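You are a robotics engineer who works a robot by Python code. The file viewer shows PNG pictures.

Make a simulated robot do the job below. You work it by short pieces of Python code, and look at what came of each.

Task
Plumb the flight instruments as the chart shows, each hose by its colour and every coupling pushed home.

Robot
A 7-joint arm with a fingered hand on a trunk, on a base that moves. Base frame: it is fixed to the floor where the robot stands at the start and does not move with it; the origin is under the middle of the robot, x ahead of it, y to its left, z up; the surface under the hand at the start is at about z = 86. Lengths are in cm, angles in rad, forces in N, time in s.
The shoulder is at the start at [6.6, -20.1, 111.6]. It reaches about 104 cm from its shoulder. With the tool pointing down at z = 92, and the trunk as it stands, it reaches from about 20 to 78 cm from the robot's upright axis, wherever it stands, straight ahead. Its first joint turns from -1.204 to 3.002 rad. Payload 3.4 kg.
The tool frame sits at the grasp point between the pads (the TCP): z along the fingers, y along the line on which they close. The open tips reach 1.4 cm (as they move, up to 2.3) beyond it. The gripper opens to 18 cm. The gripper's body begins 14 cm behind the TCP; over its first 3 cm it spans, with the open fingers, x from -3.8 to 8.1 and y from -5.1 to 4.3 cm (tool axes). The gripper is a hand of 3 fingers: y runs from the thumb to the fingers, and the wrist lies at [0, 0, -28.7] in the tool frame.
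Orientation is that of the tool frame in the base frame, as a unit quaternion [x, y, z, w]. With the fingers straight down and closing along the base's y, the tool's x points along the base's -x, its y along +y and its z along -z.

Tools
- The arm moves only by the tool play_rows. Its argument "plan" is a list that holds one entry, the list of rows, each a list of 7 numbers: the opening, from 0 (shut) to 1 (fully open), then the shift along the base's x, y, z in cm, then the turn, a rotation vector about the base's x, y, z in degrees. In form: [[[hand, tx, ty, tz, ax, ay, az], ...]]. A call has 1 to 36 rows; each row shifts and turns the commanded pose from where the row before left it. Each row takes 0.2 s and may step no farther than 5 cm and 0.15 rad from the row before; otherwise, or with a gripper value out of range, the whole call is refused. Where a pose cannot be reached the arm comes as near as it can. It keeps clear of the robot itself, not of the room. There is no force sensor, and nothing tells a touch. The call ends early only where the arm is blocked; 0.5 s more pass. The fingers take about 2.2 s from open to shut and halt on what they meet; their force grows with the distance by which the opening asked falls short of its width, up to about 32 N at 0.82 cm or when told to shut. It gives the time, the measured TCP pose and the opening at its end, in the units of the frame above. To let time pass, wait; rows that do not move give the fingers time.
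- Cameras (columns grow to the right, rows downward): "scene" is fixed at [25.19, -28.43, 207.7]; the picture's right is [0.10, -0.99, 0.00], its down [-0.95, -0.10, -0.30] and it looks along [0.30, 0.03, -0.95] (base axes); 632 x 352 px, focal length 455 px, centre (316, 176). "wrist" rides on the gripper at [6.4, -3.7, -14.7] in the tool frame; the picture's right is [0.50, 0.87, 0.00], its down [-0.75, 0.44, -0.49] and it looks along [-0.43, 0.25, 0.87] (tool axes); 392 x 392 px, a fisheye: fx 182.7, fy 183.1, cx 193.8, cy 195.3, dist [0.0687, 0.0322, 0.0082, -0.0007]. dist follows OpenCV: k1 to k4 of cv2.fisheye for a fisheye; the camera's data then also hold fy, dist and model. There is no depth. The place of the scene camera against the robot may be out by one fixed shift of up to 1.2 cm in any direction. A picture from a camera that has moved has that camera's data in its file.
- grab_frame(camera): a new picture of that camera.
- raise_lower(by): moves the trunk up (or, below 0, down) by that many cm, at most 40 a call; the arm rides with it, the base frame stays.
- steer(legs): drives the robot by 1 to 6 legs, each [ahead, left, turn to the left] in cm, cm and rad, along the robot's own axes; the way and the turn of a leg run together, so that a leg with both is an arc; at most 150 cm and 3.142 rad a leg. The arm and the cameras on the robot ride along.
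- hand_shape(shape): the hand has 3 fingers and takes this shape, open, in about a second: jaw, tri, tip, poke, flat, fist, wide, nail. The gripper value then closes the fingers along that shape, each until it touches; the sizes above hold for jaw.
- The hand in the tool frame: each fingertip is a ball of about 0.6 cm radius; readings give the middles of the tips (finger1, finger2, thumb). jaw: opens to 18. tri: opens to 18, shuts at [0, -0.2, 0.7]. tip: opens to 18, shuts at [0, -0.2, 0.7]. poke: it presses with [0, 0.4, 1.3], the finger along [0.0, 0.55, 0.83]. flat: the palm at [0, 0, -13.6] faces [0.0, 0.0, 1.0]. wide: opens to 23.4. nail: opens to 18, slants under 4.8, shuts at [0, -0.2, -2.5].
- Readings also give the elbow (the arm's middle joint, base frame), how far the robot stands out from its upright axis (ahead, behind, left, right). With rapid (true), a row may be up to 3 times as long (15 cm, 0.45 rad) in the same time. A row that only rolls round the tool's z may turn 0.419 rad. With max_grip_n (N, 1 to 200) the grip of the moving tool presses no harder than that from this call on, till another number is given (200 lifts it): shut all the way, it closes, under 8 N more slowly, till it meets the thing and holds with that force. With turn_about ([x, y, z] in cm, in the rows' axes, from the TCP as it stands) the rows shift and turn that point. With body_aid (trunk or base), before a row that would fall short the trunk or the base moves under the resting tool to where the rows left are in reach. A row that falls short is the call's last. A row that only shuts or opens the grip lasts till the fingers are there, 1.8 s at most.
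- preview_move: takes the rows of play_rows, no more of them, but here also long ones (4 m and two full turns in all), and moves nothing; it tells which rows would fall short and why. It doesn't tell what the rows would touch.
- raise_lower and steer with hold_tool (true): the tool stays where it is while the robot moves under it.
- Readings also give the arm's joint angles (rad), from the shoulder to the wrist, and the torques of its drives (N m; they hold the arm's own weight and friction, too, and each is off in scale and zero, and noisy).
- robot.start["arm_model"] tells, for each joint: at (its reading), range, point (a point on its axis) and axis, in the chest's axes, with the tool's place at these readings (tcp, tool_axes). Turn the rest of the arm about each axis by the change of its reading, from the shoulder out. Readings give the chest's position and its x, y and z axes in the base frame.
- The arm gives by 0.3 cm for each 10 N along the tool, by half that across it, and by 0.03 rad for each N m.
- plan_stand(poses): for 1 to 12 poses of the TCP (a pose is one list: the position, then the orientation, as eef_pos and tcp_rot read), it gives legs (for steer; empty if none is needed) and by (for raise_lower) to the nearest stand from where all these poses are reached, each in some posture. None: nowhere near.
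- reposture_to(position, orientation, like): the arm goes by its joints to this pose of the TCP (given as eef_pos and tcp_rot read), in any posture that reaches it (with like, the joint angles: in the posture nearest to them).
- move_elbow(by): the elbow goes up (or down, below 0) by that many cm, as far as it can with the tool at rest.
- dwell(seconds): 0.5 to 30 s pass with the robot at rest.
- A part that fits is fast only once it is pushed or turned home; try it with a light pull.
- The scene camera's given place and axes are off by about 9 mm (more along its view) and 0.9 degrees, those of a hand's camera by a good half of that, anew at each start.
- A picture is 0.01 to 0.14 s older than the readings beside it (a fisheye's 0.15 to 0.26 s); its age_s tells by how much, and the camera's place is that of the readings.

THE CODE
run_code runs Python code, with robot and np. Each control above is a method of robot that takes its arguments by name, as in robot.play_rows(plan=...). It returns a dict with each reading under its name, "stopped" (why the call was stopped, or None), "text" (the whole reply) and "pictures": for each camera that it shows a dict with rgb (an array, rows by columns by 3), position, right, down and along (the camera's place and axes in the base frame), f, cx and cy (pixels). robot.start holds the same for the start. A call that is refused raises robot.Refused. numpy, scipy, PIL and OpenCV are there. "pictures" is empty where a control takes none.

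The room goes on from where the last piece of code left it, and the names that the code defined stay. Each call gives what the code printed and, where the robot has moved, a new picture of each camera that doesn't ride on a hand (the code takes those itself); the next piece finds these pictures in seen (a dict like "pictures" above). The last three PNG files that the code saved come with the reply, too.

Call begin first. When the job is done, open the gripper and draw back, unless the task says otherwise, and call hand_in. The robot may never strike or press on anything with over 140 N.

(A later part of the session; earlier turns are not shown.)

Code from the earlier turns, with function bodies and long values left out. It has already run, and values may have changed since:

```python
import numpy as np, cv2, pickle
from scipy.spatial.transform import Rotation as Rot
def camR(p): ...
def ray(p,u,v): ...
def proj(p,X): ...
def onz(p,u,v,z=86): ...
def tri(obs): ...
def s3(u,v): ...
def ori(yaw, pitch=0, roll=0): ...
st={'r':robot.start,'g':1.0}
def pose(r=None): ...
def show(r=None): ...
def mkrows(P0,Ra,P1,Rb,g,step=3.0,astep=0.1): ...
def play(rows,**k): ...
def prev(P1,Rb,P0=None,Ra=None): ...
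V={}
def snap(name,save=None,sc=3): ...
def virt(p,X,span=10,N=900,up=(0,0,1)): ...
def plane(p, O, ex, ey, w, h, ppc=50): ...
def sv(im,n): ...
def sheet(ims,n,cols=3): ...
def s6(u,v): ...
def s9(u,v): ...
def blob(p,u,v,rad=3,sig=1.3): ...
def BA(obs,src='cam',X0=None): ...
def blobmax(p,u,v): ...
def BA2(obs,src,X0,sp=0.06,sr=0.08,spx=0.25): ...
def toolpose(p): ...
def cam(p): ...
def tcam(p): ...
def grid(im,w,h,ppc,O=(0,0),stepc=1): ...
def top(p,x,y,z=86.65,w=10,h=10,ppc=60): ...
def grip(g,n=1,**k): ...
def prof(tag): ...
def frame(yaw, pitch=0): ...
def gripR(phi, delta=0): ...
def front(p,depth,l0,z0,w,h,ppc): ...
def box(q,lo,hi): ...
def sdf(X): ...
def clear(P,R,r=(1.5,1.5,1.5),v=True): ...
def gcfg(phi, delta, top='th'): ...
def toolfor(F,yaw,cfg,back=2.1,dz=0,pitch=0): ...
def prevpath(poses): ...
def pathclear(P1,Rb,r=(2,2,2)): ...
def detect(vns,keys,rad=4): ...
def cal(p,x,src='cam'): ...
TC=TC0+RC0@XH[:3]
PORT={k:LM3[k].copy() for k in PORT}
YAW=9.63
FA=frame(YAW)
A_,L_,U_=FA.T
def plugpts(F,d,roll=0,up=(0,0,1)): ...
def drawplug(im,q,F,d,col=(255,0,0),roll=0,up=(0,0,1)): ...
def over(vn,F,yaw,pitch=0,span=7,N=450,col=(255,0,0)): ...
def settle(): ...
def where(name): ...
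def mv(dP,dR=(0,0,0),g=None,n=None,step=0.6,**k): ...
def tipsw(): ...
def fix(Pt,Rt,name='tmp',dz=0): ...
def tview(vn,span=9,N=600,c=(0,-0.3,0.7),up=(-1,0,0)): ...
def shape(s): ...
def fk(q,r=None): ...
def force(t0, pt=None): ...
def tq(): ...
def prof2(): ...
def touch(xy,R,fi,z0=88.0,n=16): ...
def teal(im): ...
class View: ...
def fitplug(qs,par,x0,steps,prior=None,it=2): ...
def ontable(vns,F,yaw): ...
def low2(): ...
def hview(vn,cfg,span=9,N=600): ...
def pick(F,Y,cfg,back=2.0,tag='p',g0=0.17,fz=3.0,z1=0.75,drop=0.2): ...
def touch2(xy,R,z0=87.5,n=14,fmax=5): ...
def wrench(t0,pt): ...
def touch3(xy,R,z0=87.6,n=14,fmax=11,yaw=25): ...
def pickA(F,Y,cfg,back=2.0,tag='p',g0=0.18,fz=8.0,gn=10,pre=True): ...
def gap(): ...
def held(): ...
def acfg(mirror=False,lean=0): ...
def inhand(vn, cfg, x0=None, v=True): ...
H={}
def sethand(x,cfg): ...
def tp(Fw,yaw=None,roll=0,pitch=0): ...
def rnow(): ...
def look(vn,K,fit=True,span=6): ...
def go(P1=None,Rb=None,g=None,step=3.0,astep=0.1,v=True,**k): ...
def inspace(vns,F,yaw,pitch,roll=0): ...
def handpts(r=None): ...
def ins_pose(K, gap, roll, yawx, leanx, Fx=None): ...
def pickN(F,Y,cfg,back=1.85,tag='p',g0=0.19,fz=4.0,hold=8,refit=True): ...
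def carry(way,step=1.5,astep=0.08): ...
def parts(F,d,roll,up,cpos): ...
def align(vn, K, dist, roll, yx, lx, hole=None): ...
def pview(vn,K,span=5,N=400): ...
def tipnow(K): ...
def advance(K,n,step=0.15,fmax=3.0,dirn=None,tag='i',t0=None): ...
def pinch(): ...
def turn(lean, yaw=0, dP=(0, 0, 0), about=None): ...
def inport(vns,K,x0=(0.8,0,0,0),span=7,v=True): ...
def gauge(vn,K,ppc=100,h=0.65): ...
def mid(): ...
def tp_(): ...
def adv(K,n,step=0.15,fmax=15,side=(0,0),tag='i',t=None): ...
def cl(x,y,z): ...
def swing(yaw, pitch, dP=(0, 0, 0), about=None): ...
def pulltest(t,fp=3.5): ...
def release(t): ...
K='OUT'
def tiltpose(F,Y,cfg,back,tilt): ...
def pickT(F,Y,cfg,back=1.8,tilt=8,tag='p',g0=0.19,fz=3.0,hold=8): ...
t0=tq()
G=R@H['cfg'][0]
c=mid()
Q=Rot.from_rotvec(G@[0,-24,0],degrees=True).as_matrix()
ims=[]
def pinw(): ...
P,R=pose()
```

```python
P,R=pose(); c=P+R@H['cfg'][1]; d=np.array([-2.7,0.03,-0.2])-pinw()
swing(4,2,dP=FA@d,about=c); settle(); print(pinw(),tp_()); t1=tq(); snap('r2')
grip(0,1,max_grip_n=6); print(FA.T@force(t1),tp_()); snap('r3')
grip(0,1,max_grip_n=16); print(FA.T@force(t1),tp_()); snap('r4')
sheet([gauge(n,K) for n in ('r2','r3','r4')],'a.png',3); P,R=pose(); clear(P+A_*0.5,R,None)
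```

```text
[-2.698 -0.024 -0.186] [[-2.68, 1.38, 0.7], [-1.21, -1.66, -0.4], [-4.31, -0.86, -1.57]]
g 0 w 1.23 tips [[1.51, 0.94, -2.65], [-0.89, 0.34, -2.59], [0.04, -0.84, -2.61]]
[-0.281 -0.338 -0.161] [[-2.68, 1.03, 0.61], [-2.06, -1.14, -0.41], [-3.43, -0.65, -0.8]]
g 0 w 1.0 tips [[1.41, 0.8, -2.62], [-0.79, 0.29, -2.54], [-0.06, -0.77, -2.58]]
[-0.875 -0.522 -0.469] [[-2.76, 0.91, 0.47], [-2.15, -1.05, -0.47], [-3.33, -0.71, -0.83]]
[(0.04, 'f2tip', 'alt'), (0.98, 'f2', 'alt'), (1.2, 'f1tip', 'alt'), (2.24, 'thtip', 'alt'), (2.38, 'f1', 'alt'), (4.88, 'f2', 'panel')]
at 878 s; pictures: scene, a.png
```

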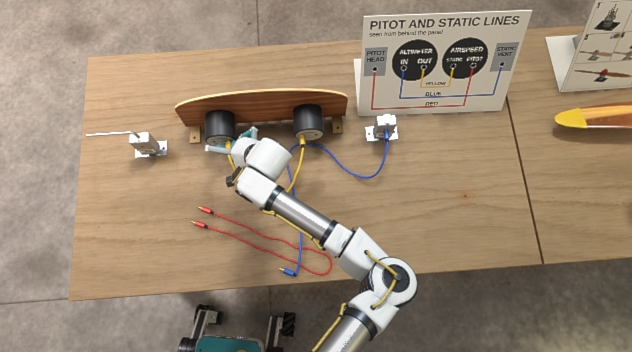

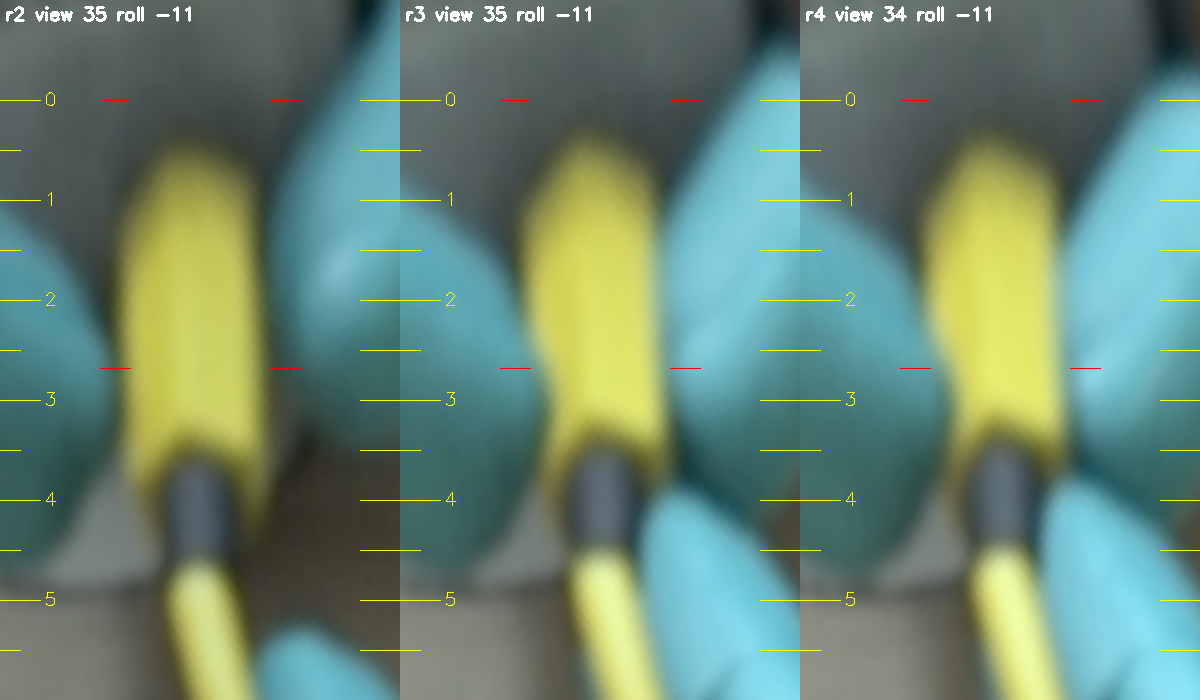

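```python
grip(0,1,max_grip_n=22); adv(K,10,step=0.15,fmax=16,tag='m',t=t1); P,R=pose(); clear(P,R,None)
```

```text
g 0 w 1.01 tips [[1.41, 0.8, -2.62], [-0.68, 0.18, -2.76], [0.07, -0.62, -2.78]]
0 [[-2.75, 0.93, 0.45], [-2.37, -1.07, -0.35], [-3.35, -0.63, -0.57]] f [-3.473 -2.119 -2.119] 1.01
1 [[-2.77, 0.9, 0.31], [-2.38, -1.06, -0.32], [-3.26, -0.68, -0.64]] f [-5.452 -2.153 -2.184] 1.01
2 [[-2.84, 0.93, 0.37], [-2.37, -1.04, -0.32], [-3.25, -0.67, -0.64]] f [-5.839 -2.027 -2.51 ] 1.01
3 [[-2.85, 0.81, 0.3], [-2.34, -1.17, -0.41], [-3.19, -0.81, -0.8]] f [-7.608 -3.059 -1.343] 0.89
4 [[-2.89, 0.75, 0.26], [-2.3, -1.17, -0.44], [-3.15, -0.82, -0.83]] f [-9.187 -3.273 -1.075] 0.93
5 [[-2.75, 0.83, 0.43], [-2.23, -1.03, -0.23], [-2.97, -0.7, -0.7]] f [-11.256  -3.052  -1.595] 0.96
6 [[-2.76, 0.71, 0.24], [-2.19, -1.25, -0.51], [-2.98, -0.82, -0.89]] f [-12.294  -3.017  -2.218] 0.99
7 [[-2.71, 0.74, 0.25], [-2.21, -1.06, -0.44], [-2.92, -0.79, -0.88]] f [-13.149  -2.895  -2.614] 0.98
8 [[-2.54, 0.9, 0.46], [-2.03, -0.99, -0.47], [-2.76, -0.55, -0.8]] f [-12.554  -1.841  -2.605] 1.06
9 [[-2.52, 0.9, 0.45], [-2.01, -0.99, -0.47], [-2.74, -0.56, -0.8]] f [-13.141  -1.465  -2.912] 1.07
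[(0.35, 'f2tip', 'alt'), (0.93, 'f2', 'alt'), (1.39, 'f1tip', 'alt'), (2.15, 'thtip', 'alt'), (2.49, 'f1', 'alt'), (4.84, 'f2', 'panel')]
at 885 s; pictures: scene, a.png
```

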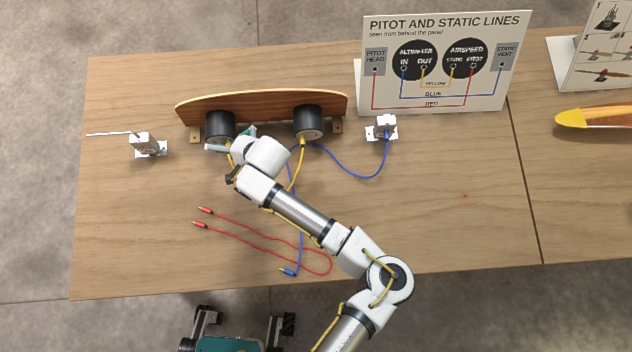

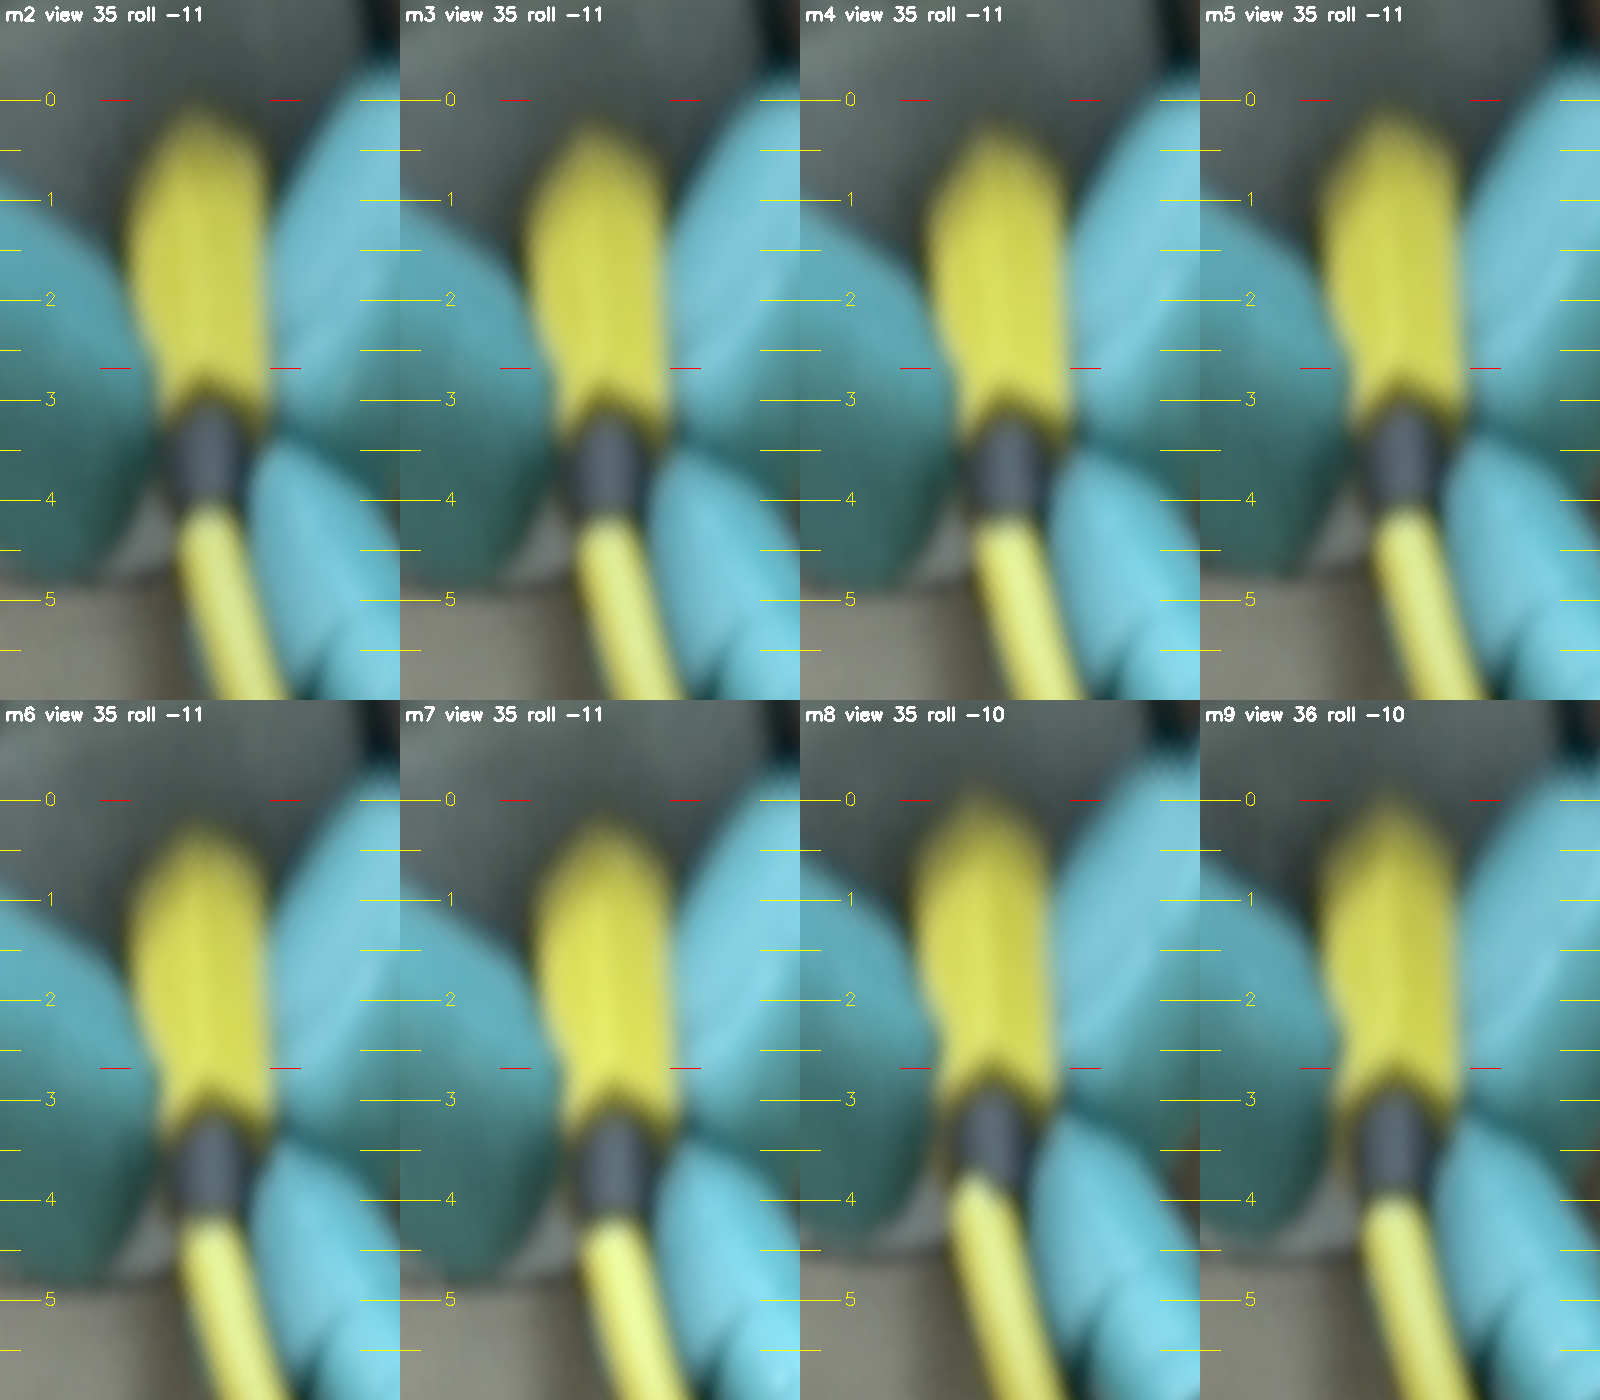

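```python
adv(K,3,step=0.15,fmax=17,side=(-0.02,-0.03),tag='n',t=t1); ims=pulltest(t1,3.5); sheet(ims,'b.png',2)
```

```text
0 [[-2.42, 0.88, 0.29], [-1.82, -1.01, -0.52], [-2.55, -0.58, -0.85]] f [-15.549  -1.565  -2.87 ] 1.07
1 [[-2.32, 0.82, 0.27], [-1.72, -1.07, -0.54], [-2.45, -0.63, -0.87]] f [-17.046  -1.661  -2.425] 1.07
0 [[-2.26, 0.86, 0.12], [-1.74, -1.09, -0.57], [-2.4, -0.56, -0.84]] [-10.929  -0.563  -3.469]
1 [[-2.34, 0.83, 0.18], [-1.82, -1.12, -0.5], [-2.57, -0.72, -0.74]] [-7.048 -0.199 -3.587]
2 [[-2.29, 0.89, 0.21], [-1.83, -1.1, -0.59], [-2.58, -0.7, -0.84]] [-3.195  0.244 -3.644]
g 0 w 0.98 tips [[1.47, 0.36, -2.66], [-0.63, -0.12, -2.77], [-0.06, -0.71, -2.69]]
3 [[-2.45, 0.88, 0.2], [-1.87, -1.02, -0.48], [-2.63, -0.7, -0.78]] [-1.518  0.615 -2.441]
4 [[-2.36, 0.97, 0.34], [-1.83, -0.96, -0.45], [-2.52, -0.6, -0.83]] [ 0.847  0.747 -2.909]
5 [[-2.47, 0.86, 0.25], [-1.9, -1.16, -0.3], [-2.7, -0.73, -0.8]] [ 2.435  0.134 -2.078]
6 [[-2.52, 0.84, 0.34], [-1.88, -1.09, -0.31], [-2.7, -0.72, -0.84]] [ 2.95   0.304 -2.46 ]
7 [[-2.48, 1.02, 0.38], [-1.92, -0.97, -0.35], [-2.74, -0.49, -0.89]] [ 5.942  0.369 -2.478]
at 891 s; pictures: scene, a.png, b.png
```

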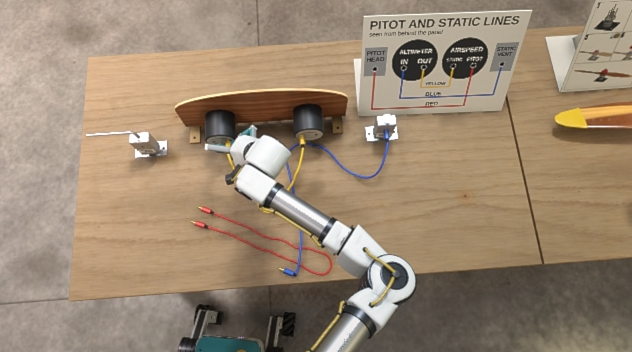

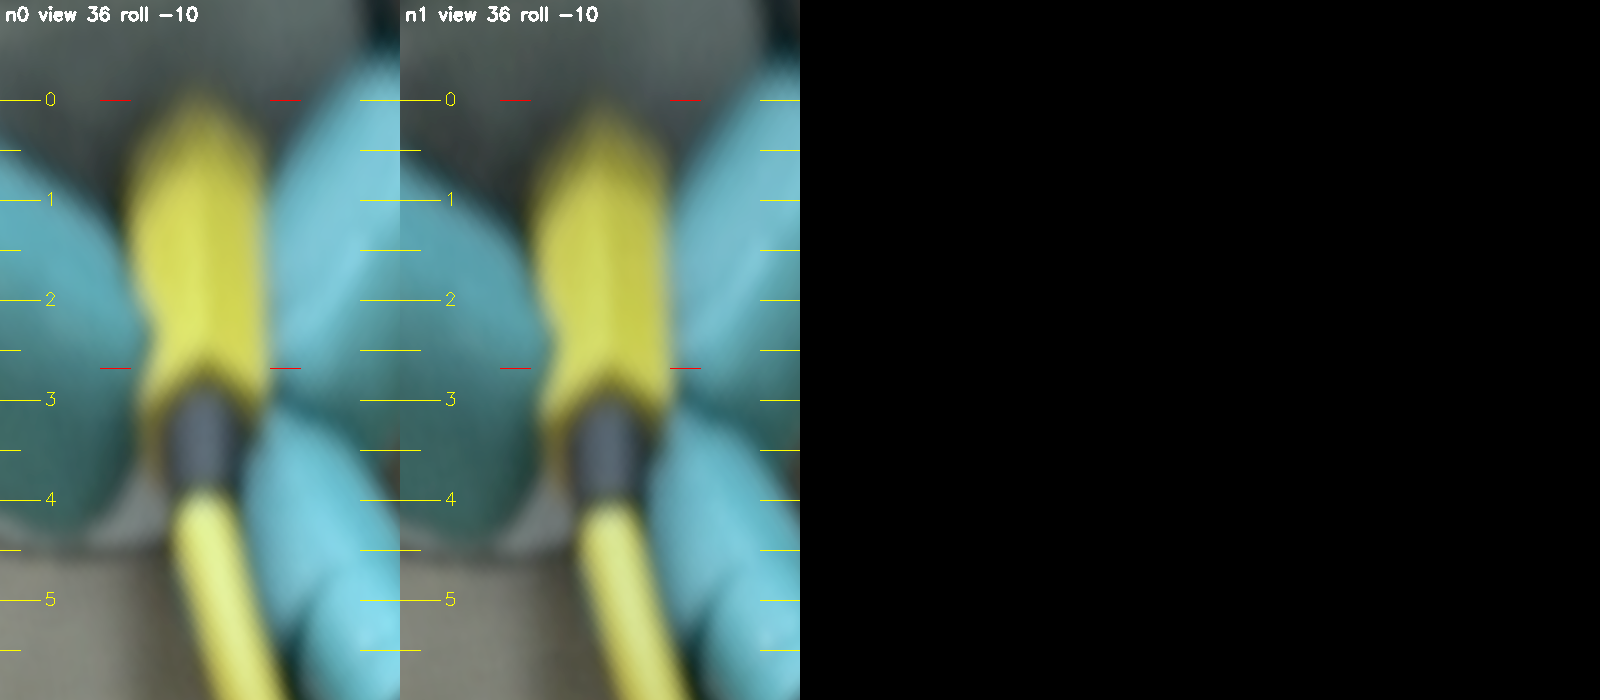

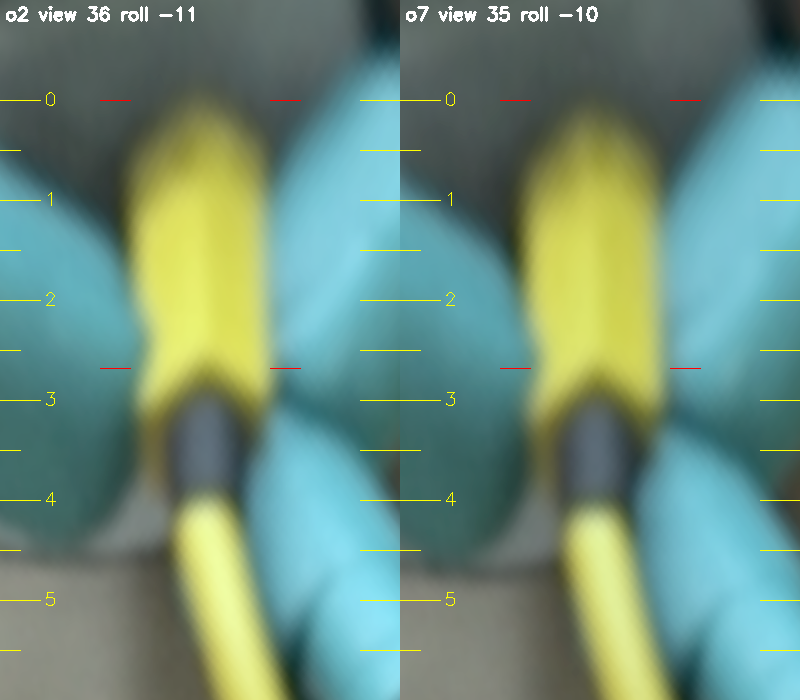

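```python
release(t1); sheet([gauge(n,K) for n in ('q0','q1','q2')],'a.png',3)
```

```text
g 0.115 w 2.09 tips [[1.46, 0.91, -2.57], [-1.39, 0.69, -2.49], [0.04, -1.7, -2.54]]
[-1.898 -0.738  0.784]
g 0.2 w 3.6 tips [[2.19, 1.24, -2.44], [-2.13, 1.21, -2.36], [-0.03, -2.5, -2.53]]
[-0.85  -0.783  0.944] [[-2.96, 1.58, 0.83], [-1.02, -2.07, -0.41], [-4.99, -1.27, -1.76]]
[0.005 0.133 0.179]
[-0.126  0.403  0.575]
at 898 s; pictures: scene, b.png, a.png
```

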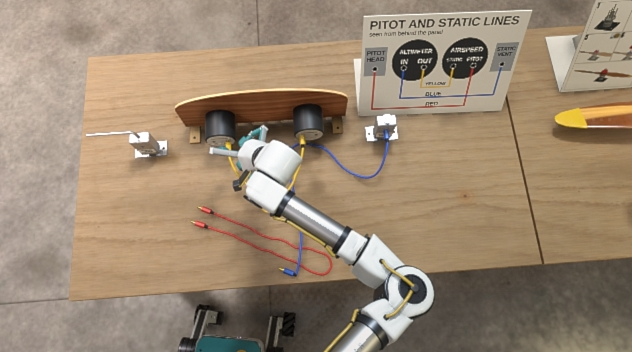

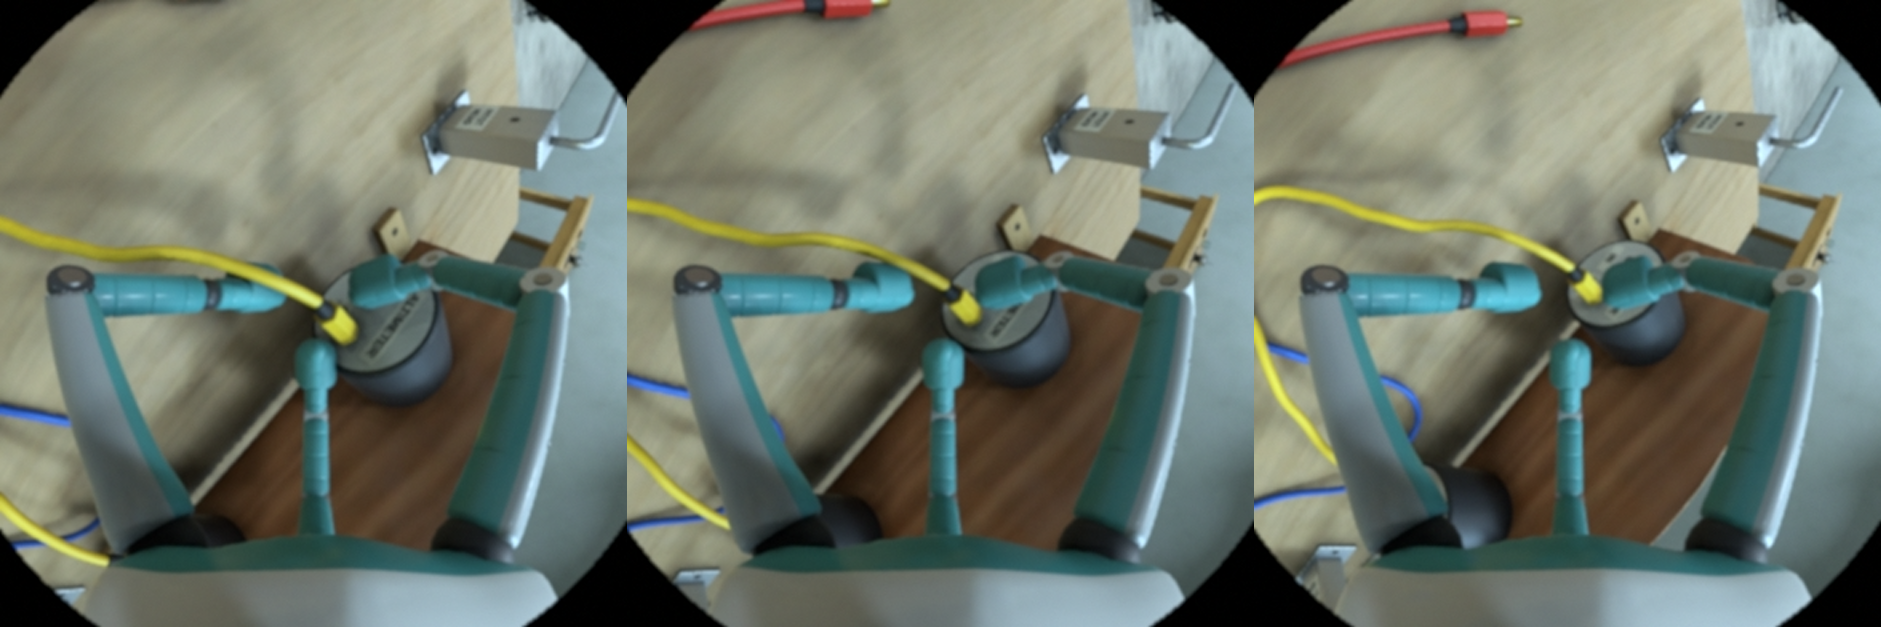

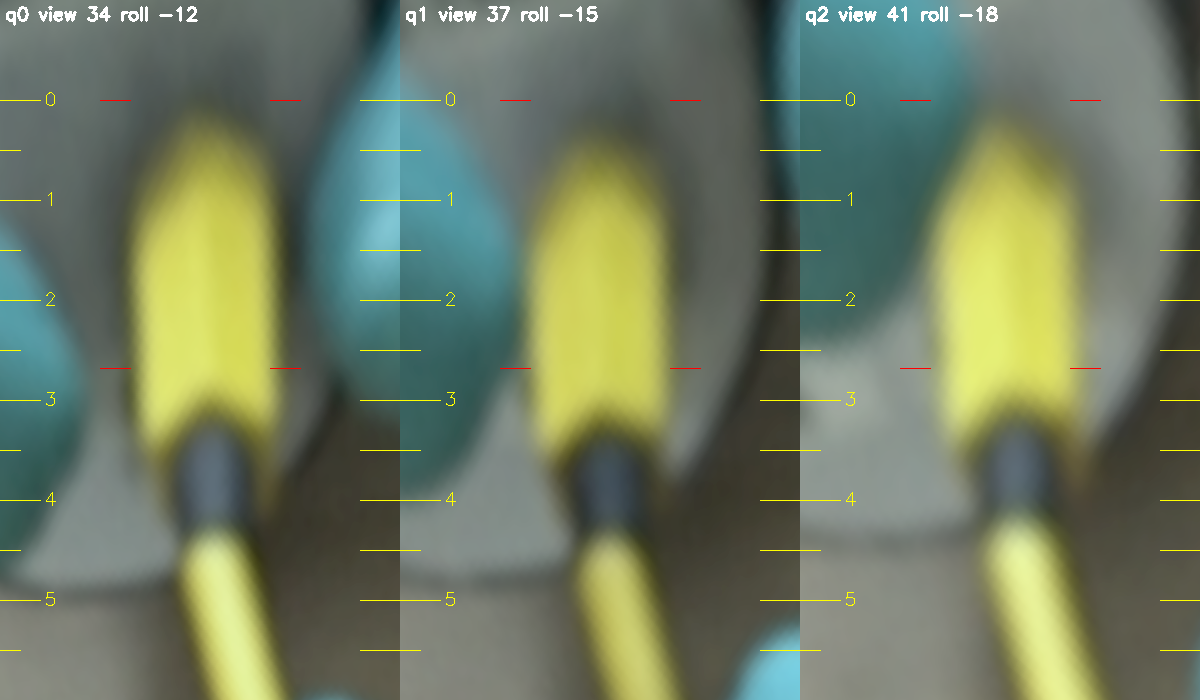

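```python
def above(K,name,yawo=80,h=18.5,back=3.0,lat=-1.0):
    R1=ori(YAW+yawo,0); camw=PORT[K]-A_*back+U_*h+L_*lat; P1=camw-R1@TC; c=clear(P1,R1,None); pc=pathclear(P1+[0,0,2],R1,None); print(pc)
    assert c[0][0]>0.6 and pc[0][0]>0.6
    go(P1+[0,0,2],R1,step=2,astep=0.1,v=False); go(P1,R1,step=1,v=False); settle(); snap(name)
P,R=pose(); mv(-R[:,2]*3+[0,0,3],step=1.5); go(pose()[0]+[-2,0,2],ori(20,0),step=2)
above('OUT','v0'); above('STA','v1')
sheet([gauge('v0','OUT'),gauge('v1','STA'),gauge('q3','VENT')],'a.png',3)
```

```text
t 903.6 pos [ 61.2   -5.16 101.94] yaw,roll,pitch [20.04  0.   -0.  ] w 3.6 stop None q [1.59, 0.452, -1.443, 1.655, 1.569, -1.698, -0.721]
[(3.08, 'thtip', 'alt'), (3.66, 'th', 'alt'), (3.72, 'th', 'panel'), (6.86, 'f1tip', 'alt'), (7.25, 'f2tip', 'alt'), (8.2, 'thtip', 'panel')]
((3.75, 'th', 'panel'), np.float64(1.0))
[(3.71, 'th', 'panel'), (4.91, 'thtip', 'asi'), (5.79, 'th', 'asi'), (7.74, 'f1tip', 'asi'), (8.19, 'thtip', 'panel'), (9.16, 'f1', 'asi')]
((2.73, 'thtip', 'alt'), np.float64(0.21))
at 913 s; pictures: scene, a.png
```

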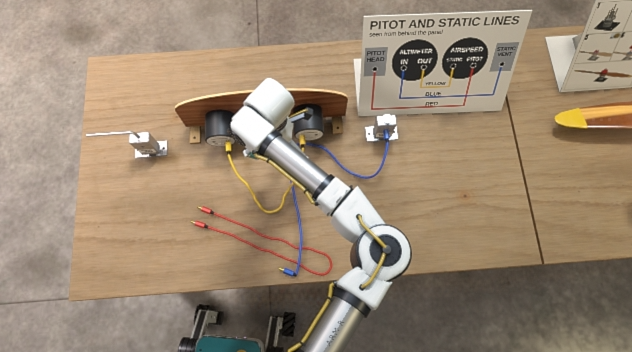

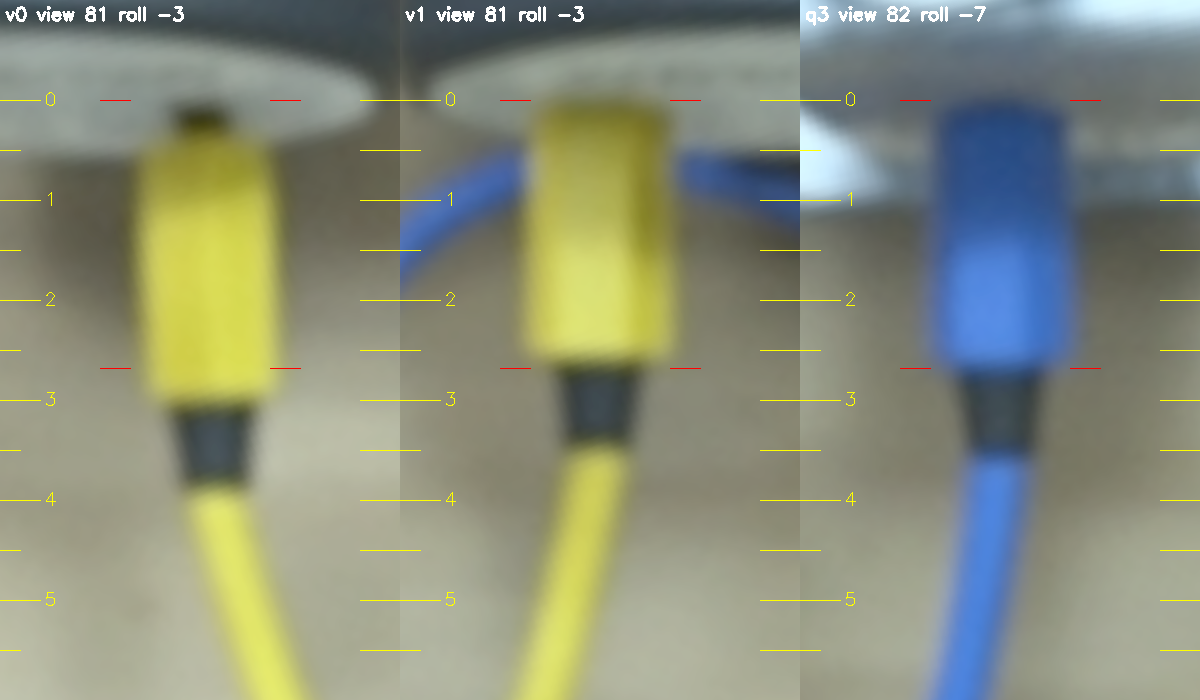

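```python
K='OUT'
def spose(K,ax,lean=50,r=1.1,z=0,lat=0):
    # thumb above, finger1/finger2 either side of the collar, their middles at ax along the port axis
    R=frame(YAW)@Rot.from_euler('y',-lean,degrees=True).as_matrix()@ori(90,0)
    m=np.array([0,0.5*r,-2.5]); return PORT[K]+FA@[ax,lat,z]-R@m,R
for le in (40,50,60):
    P1,R1=spose(K,-3.2,le); print(le,np.round(FA.T@R1[:,2],2),clear(P1,R1,(1.1,1.1,1.1),False)[:5])
    prevpath([(np.array([58,-8,100.]),ori(YAW+90,0)),spose(K,-7,le,z=6),spose(K,-4.2,le),(P1,R1)])
```

```text
40 [ 0.64 -0.   -0.77] [(0.81, 'thtip', 'alt'), (0.83, 'th', 'alt'), (2.61, 'f1tip', 'alt'), (2.61, 'f2tip', 'alt'), (4.8, 'f2', 'alt')]
5 every row is in reach
fingertips at the last pose, as now bent (base frame): [[64.5, -3.9, 92.8], [63.9, 0.2, 92.7], [66.9, -1.4, 95.2]]
50 [ 0.77  0.   -0.64] [(1.48, 'thtip', 'alt'), (1.62, 'th', 'alt'), (2.61, 'f1tip', 'alt'), (2.61, 'f2tip', 'alt'), (4.89, 'f2', 'alt')]
5 every row is in reach
fingertips at the last pose, as now bent (base frame): [[64.6, -3.9, 92.8], [64.0, 0.2, 92.7], [66.5, -1.5, 95.6]]
60 [ 0.87 -0.   -0.5 ] [(1.78, 'thtip', 'alt'), (2.4, 'th', 'alt'), (2.61, 'f1tip', 'alt'), (2.61, 'f2tip', 'alt'), (4.92, 'f2', 'alt')]
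5 every row is in reach
fingertips at the last pose, as now bent (base frame): [[64.6, -3.9, 92.7], [64.0, 0.2, 92.6], [66.1, -1.5, 95.9]]
at 913 s; pictures: scene
```

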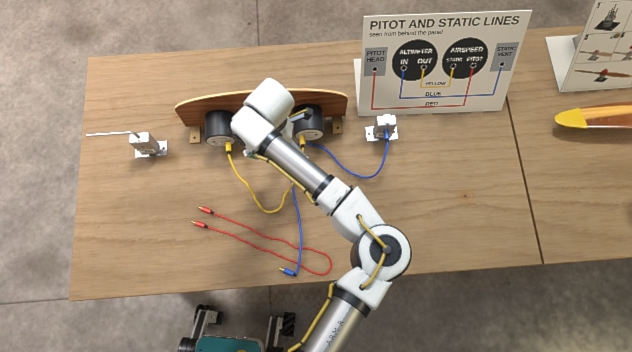

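```python
way=[(np.array([58,-8,100.]),ori(YAW+90,0)),spose(K,-7,50,r=1.8,z=6),spose(K,-4.4,50,r=1.8,z=2.5)]
for P1,R1 in way:
    pc=pathclear(P1,R1,None); print(pc); assert pc[0][0]>0.5; go(P1,R1,g=0.13,step=1.5,astep=0.08)
settle(); snap('w0'); print(tp_()); sheet([gauge('w0',K),cv2.resize(V['w0']['rgb'],(700,700),interpolation=cv2.INTER_CUBIC)],'a.png',2)
```

```text
((3.61, 'th', 'panel'), np.float64(0.0))
t 914.7 pos [ 57.91  -8.04 100.16] yaw,roll,pitch [99.66 -0.19 -0.59] w 2.27 stop None q [1.58, 0.562, -1.473, 1.815, 1.564, -1.669, -2.058]
((6.2, 'thtip', 'alt'), np.float64(1.0))
t 917.5 pos [63.37 -2.02 98.26] yaw,roll,pitch [ 99.64 -49.98   0.25] w 2.27 stop None q [1.323, 0.658, -1.709, 2.183, 0.333, -1.358, -1.593]
((2.24, 'thtip', 'alt'), np.float64(1.0))
t 918.7 pos [65.7  -1.75 94.5 ] yaw,roll,pitch [ 99.6  -50.23   0.16] w 2.27 stop None q [1.276, 0.628, -1.73, 2.065, 0.274, -1.271, -1.592]
[[-4.62, -1.67, 2.28], [-4.64, 1.39, 2.31], [-2.89, -0.1, 4.37]]
at 919 s; pictures: scene, a.png
```

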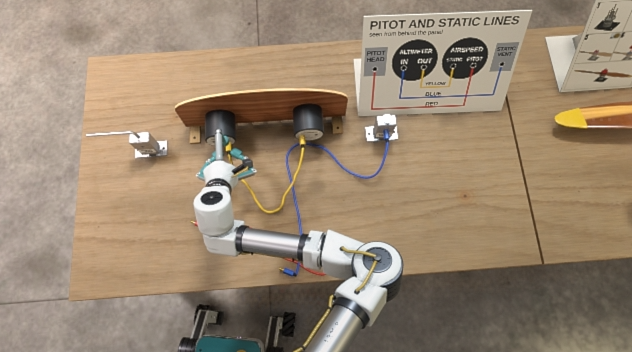

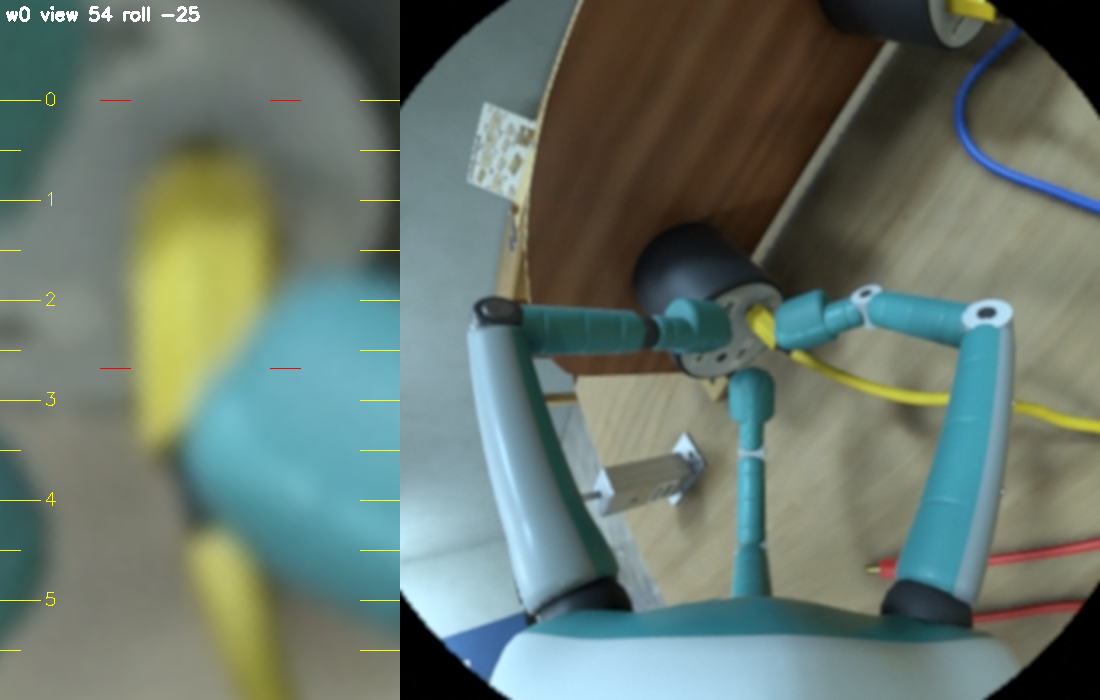

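```python
P1,R1=spose(K,-3.9,50,r=1.1,z=-0.1,lat=-0.08); P,R=pose(); mv(P1-P,step=0.5); settle()
P,R=where('w1'); print('err',FA.T@(P1-P)); mv((P1-P)*0.8); settle(); t1=tq(); print(tp_())
grip(0.06,1,max_grip_n=25); print(FA.T@force(t1),tp_()); snap('w2')
sheet([gauge('w1',K),gauge('w2',K)],'a.png',2)
```

```text
err [-0.208 -0.073 -0.171]
[[-3.98, -1.55, -0.41], [-3.99, 1.51, -0.37], [-2.24, 0.01, 1.69]]
g 0.06 w 1.06 tips [[1.1, 0.58, -2.45], [-1.15, 0.63, -2.48], [0.06, -1.19, -2.42]]
[-0.638 -0.487  0.1  ] [[-3.73, -1.06, -0.19], [-3.79, 1.19, -0.2], [-2.58, -0.02, 1.16]]
at 924 s; pictures: scene, a.png
```

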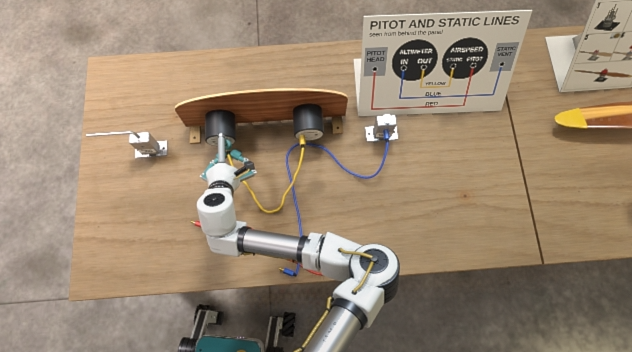

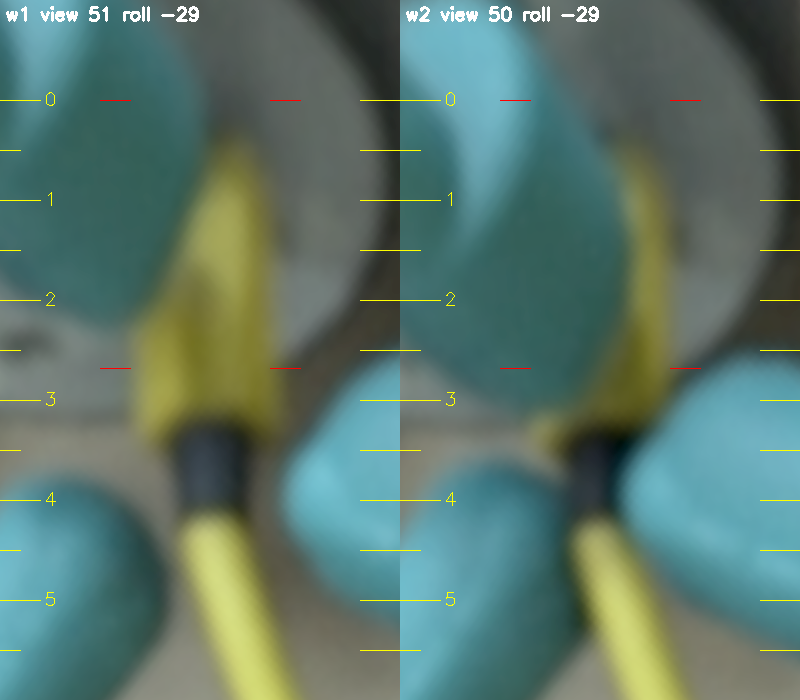

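```python
def pairmid(): t=tipsw(); return (t[0]+t[1])/2
mv(U_*0.15-L_*0.08-A_*0.15); swing(0,10,about=pairmid()); settle(); t1=tq(); print(tp_())
grip(0.025,1); print(FA.T@force(t1),tp_())
def push(K,n,t,step=0.15,fmax=16,tag='m',k=0.03):
    ims=[]; f=FA.T@force(t)
    for i in range(n):
        mv(A_*step+np.clip(k*f[1],-.08,.08)*L_+np.clip(k*f[2],-.08,.08)*U_); f=FA.T@force(t); snap('%s%d'%(tag,i)); ims.append(gauge('%s%d'%(tag,i),K)); print(i,tp_(),'f',f)
        if -f[0]>fmax: break
    sheet(ims[-8:],'a.png',4)
push(K,10,t1,fmax=15)
```

```text
[[-4.01, -1.32, 0.15], [-3.95, 0.94, 0.19], [-3.13, -0.21, 1.69]]
g 0.025 w 0.41 tips [[0.87, 0.31, -2.48], [-0.97, 0.37, -2.52], [0.02, -0.31, -2.93]]
[-4.778 -0.122 -0.16 ] [[-3.95, -1.02, 0.23], [-4.01, 0.82, 0.2], [-4.03, -0.17, 0.99]]
0 [[-3.89, -1.05, 0.02], [-3.87, 0.76, 0.03], [-3.3, -0.11, 1.32]] f [-3.724  0.006  0.585]
1 [[-3.75, -0.9, -0.06], [-3.73, 0.91, -0.05], [-3.17, 0.04, 1.24]] f [-5.74  -0.024 -0.235]
2 [[-3.72, -0.9, -0.05], [-3.7, 0.91, -0.04], [-3.13, 0.04, 1.25]] f [-7.157 -0.067 -0.827]
3 [[-3.66, -0.89, 0.16], [-3.68, 0.92, 0.14], [-2.99, 0.02, 1.32]] f [-10.325  -0.496   0.129]
4 [[-3.62, -0.86, 0.17], [-3.63, 0.95, 0.15], [-2.95, 0.01, 1.24]] f [-13.325  -0.568  -0.181]
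5 [[-3.69, -1.0, 0.05], [-3.71, 0.81, 0.03], [-3.03, -0.12, 1.12]] f [-13.339   0.145   0.377]
6 [[-3.45, -1.07, 0.01], [-3.51, 0.73, 0.06], [-2.79, -0.2, 1.23]] f [-13.895   0.229  -0.225]
7 [[-3.3, -0.94, -0.05], [-3.35, 0.86, 0.0], [-2.64, -0.06, 1.17]] f [-14.148  -0.375   0.04 ]
8 [[-3.36, -1.05, -0.06], [-3.31, 0.86, -0.02], [-2.59, -0.06, 1.15]] f [-17.494  -0.219   0.671]
at 934 s; pictures: scene, a.png
```

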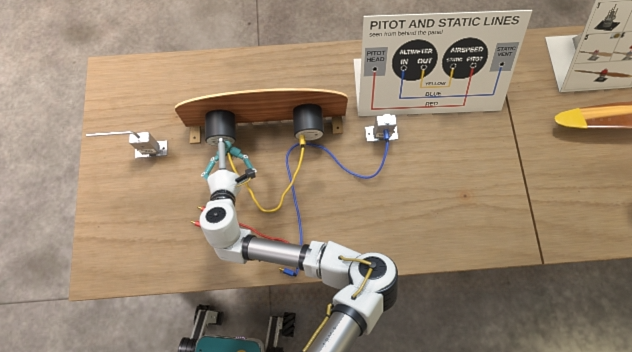

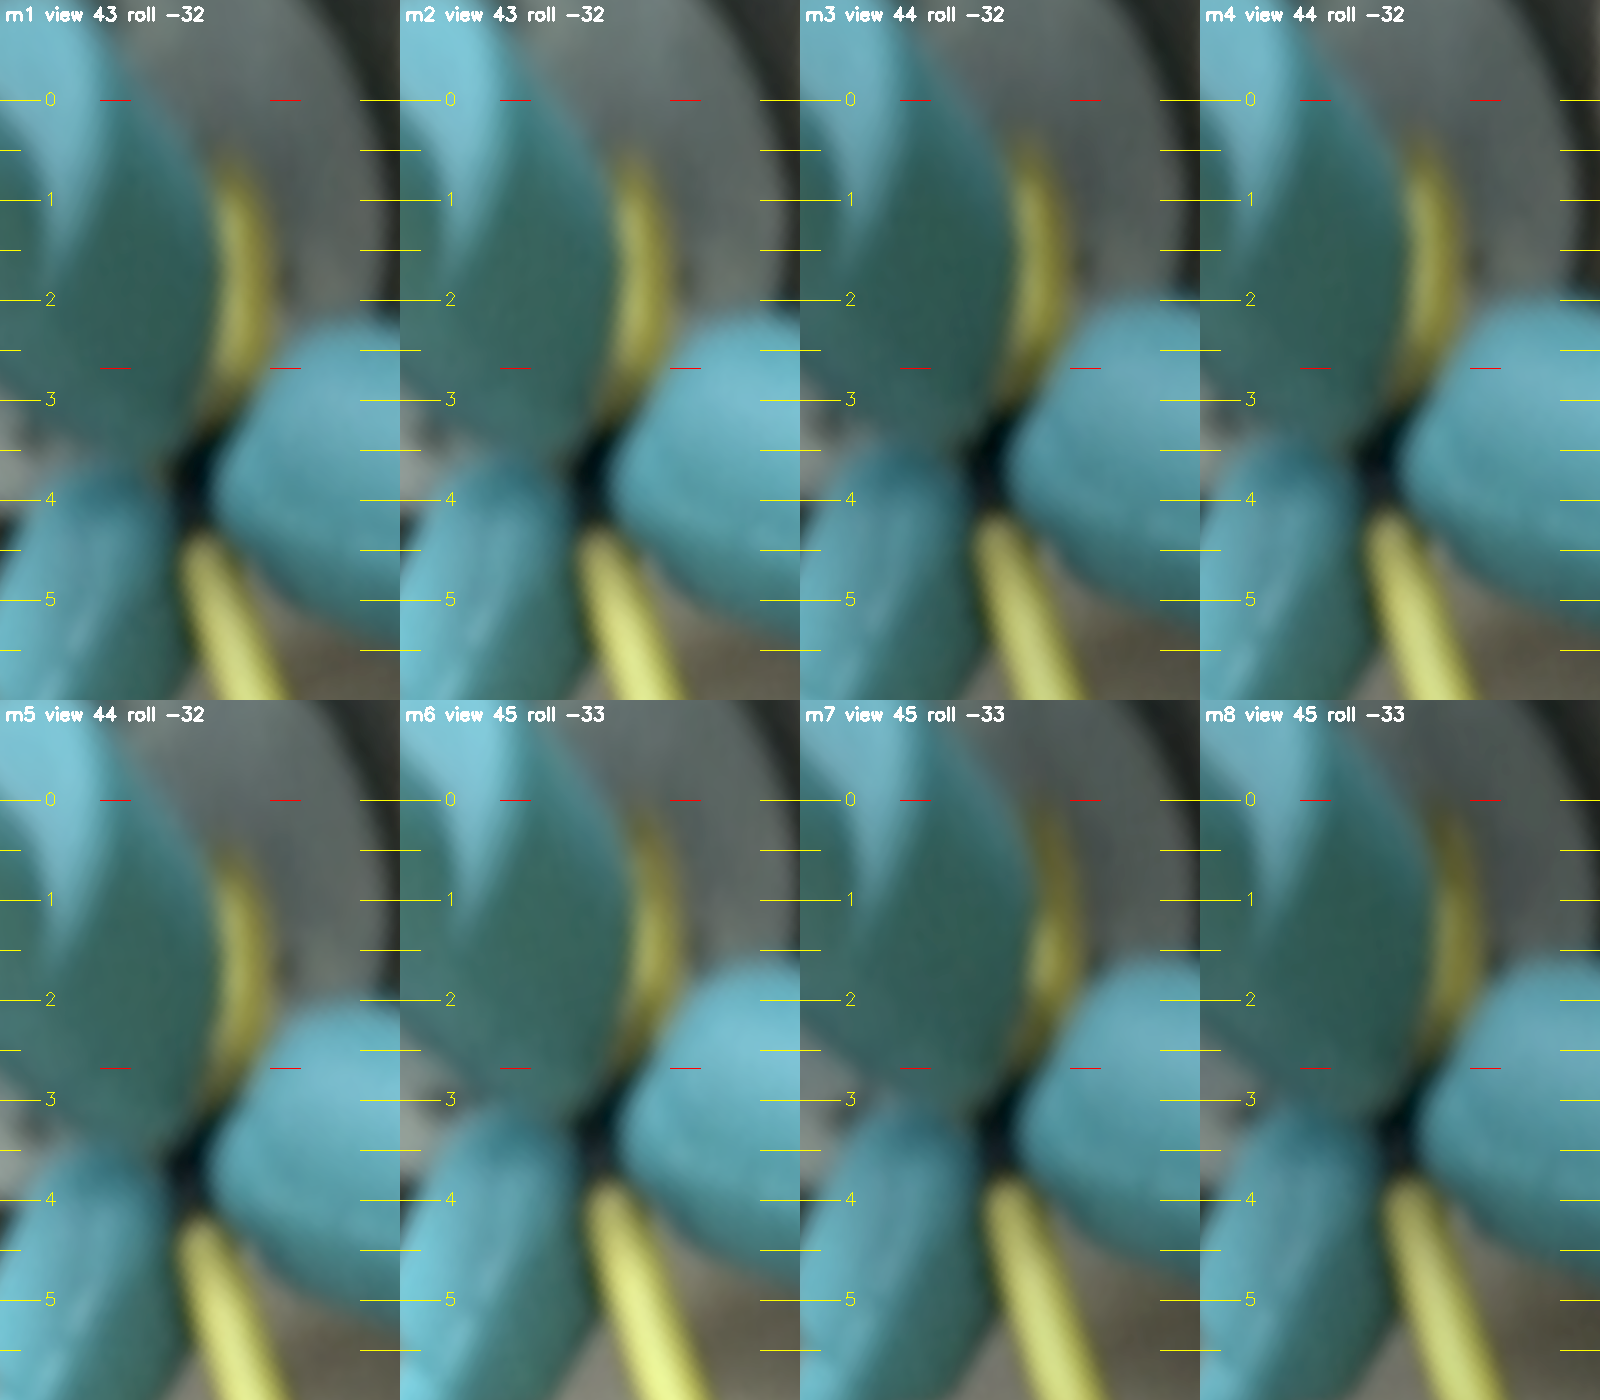

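```python
push(K,3,t1,fmax=21,tag='n')
mv(-A_*1.4,step=0.3); print(FA.T@force(t1),tp_()); grip(0.14,1); print(FA.T@force(t1),tp_())
mv(U_*4-A_*1.0,step=0.6); print(FA.T@force(t1)); snap('w3')
mv(U_*4-A_*2,step=1.5); go(np.array([58,-2,100.]),ori(YAW+80,0),step=1.5,astep=0.08)
above('OUT','v2'); sheet([gauge('v2','OUT'),gauge('v0','OUT'),gauge('v1','STA')],'b.png',3)
```

```text
0 [[-3.35, -1.03, -0.04], [-3.3, 0.88, -0.0], [-2.67, -0.03, 1.14]] f [-19.308  -0.156  -0.171]
1 [[-3.35, -0.95, 0.03], [-3.3, 0.96, 0.08], [-2.67, 0.04, 1.22]] f [-21.934  -0.482   0.162]
[ 1.231  2.307 -1.937] [[-3.34, -0.9, 0.09], [-3.4, 0.85, 0.07], [-2.92, -0.16, 1.3]]
g 0.14 w 2.54 tips [[1.68, 0.98, -2.5], [-1.59, 1.01, -2.51], [-0.03, -1.96, -2.52]]
[ 0.145 -0.426 -0.581] [[-3.88, -1.84, -0.28], [-3.91, 1.43, -0.31], [-2.44, -0.12, 2.28]]
[ 0.267 -0.172  0.094]
t 946.6 pos [58.03 -1.95 99.98] yaw,roll,pitch [89.43  0.08  0.08] w 2.54 stop None q [1.518, 0.424, -1.4, 1.745, 1.52, -1.721, -1.82]
[(3.45, 'thtip', 'alt'), (3.81, 'th', 'alt'), (3.96, 'th', 'panel'), (6.66, 'f1tip', 'alt'), (6.99, 'f2tip', 'alt'), (8.48, 'f1', 'alt')]
((3.99, 'th', 'panel'), np.float64(1.0))
at 950 s; pictures: scene, a.png, b.png
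```

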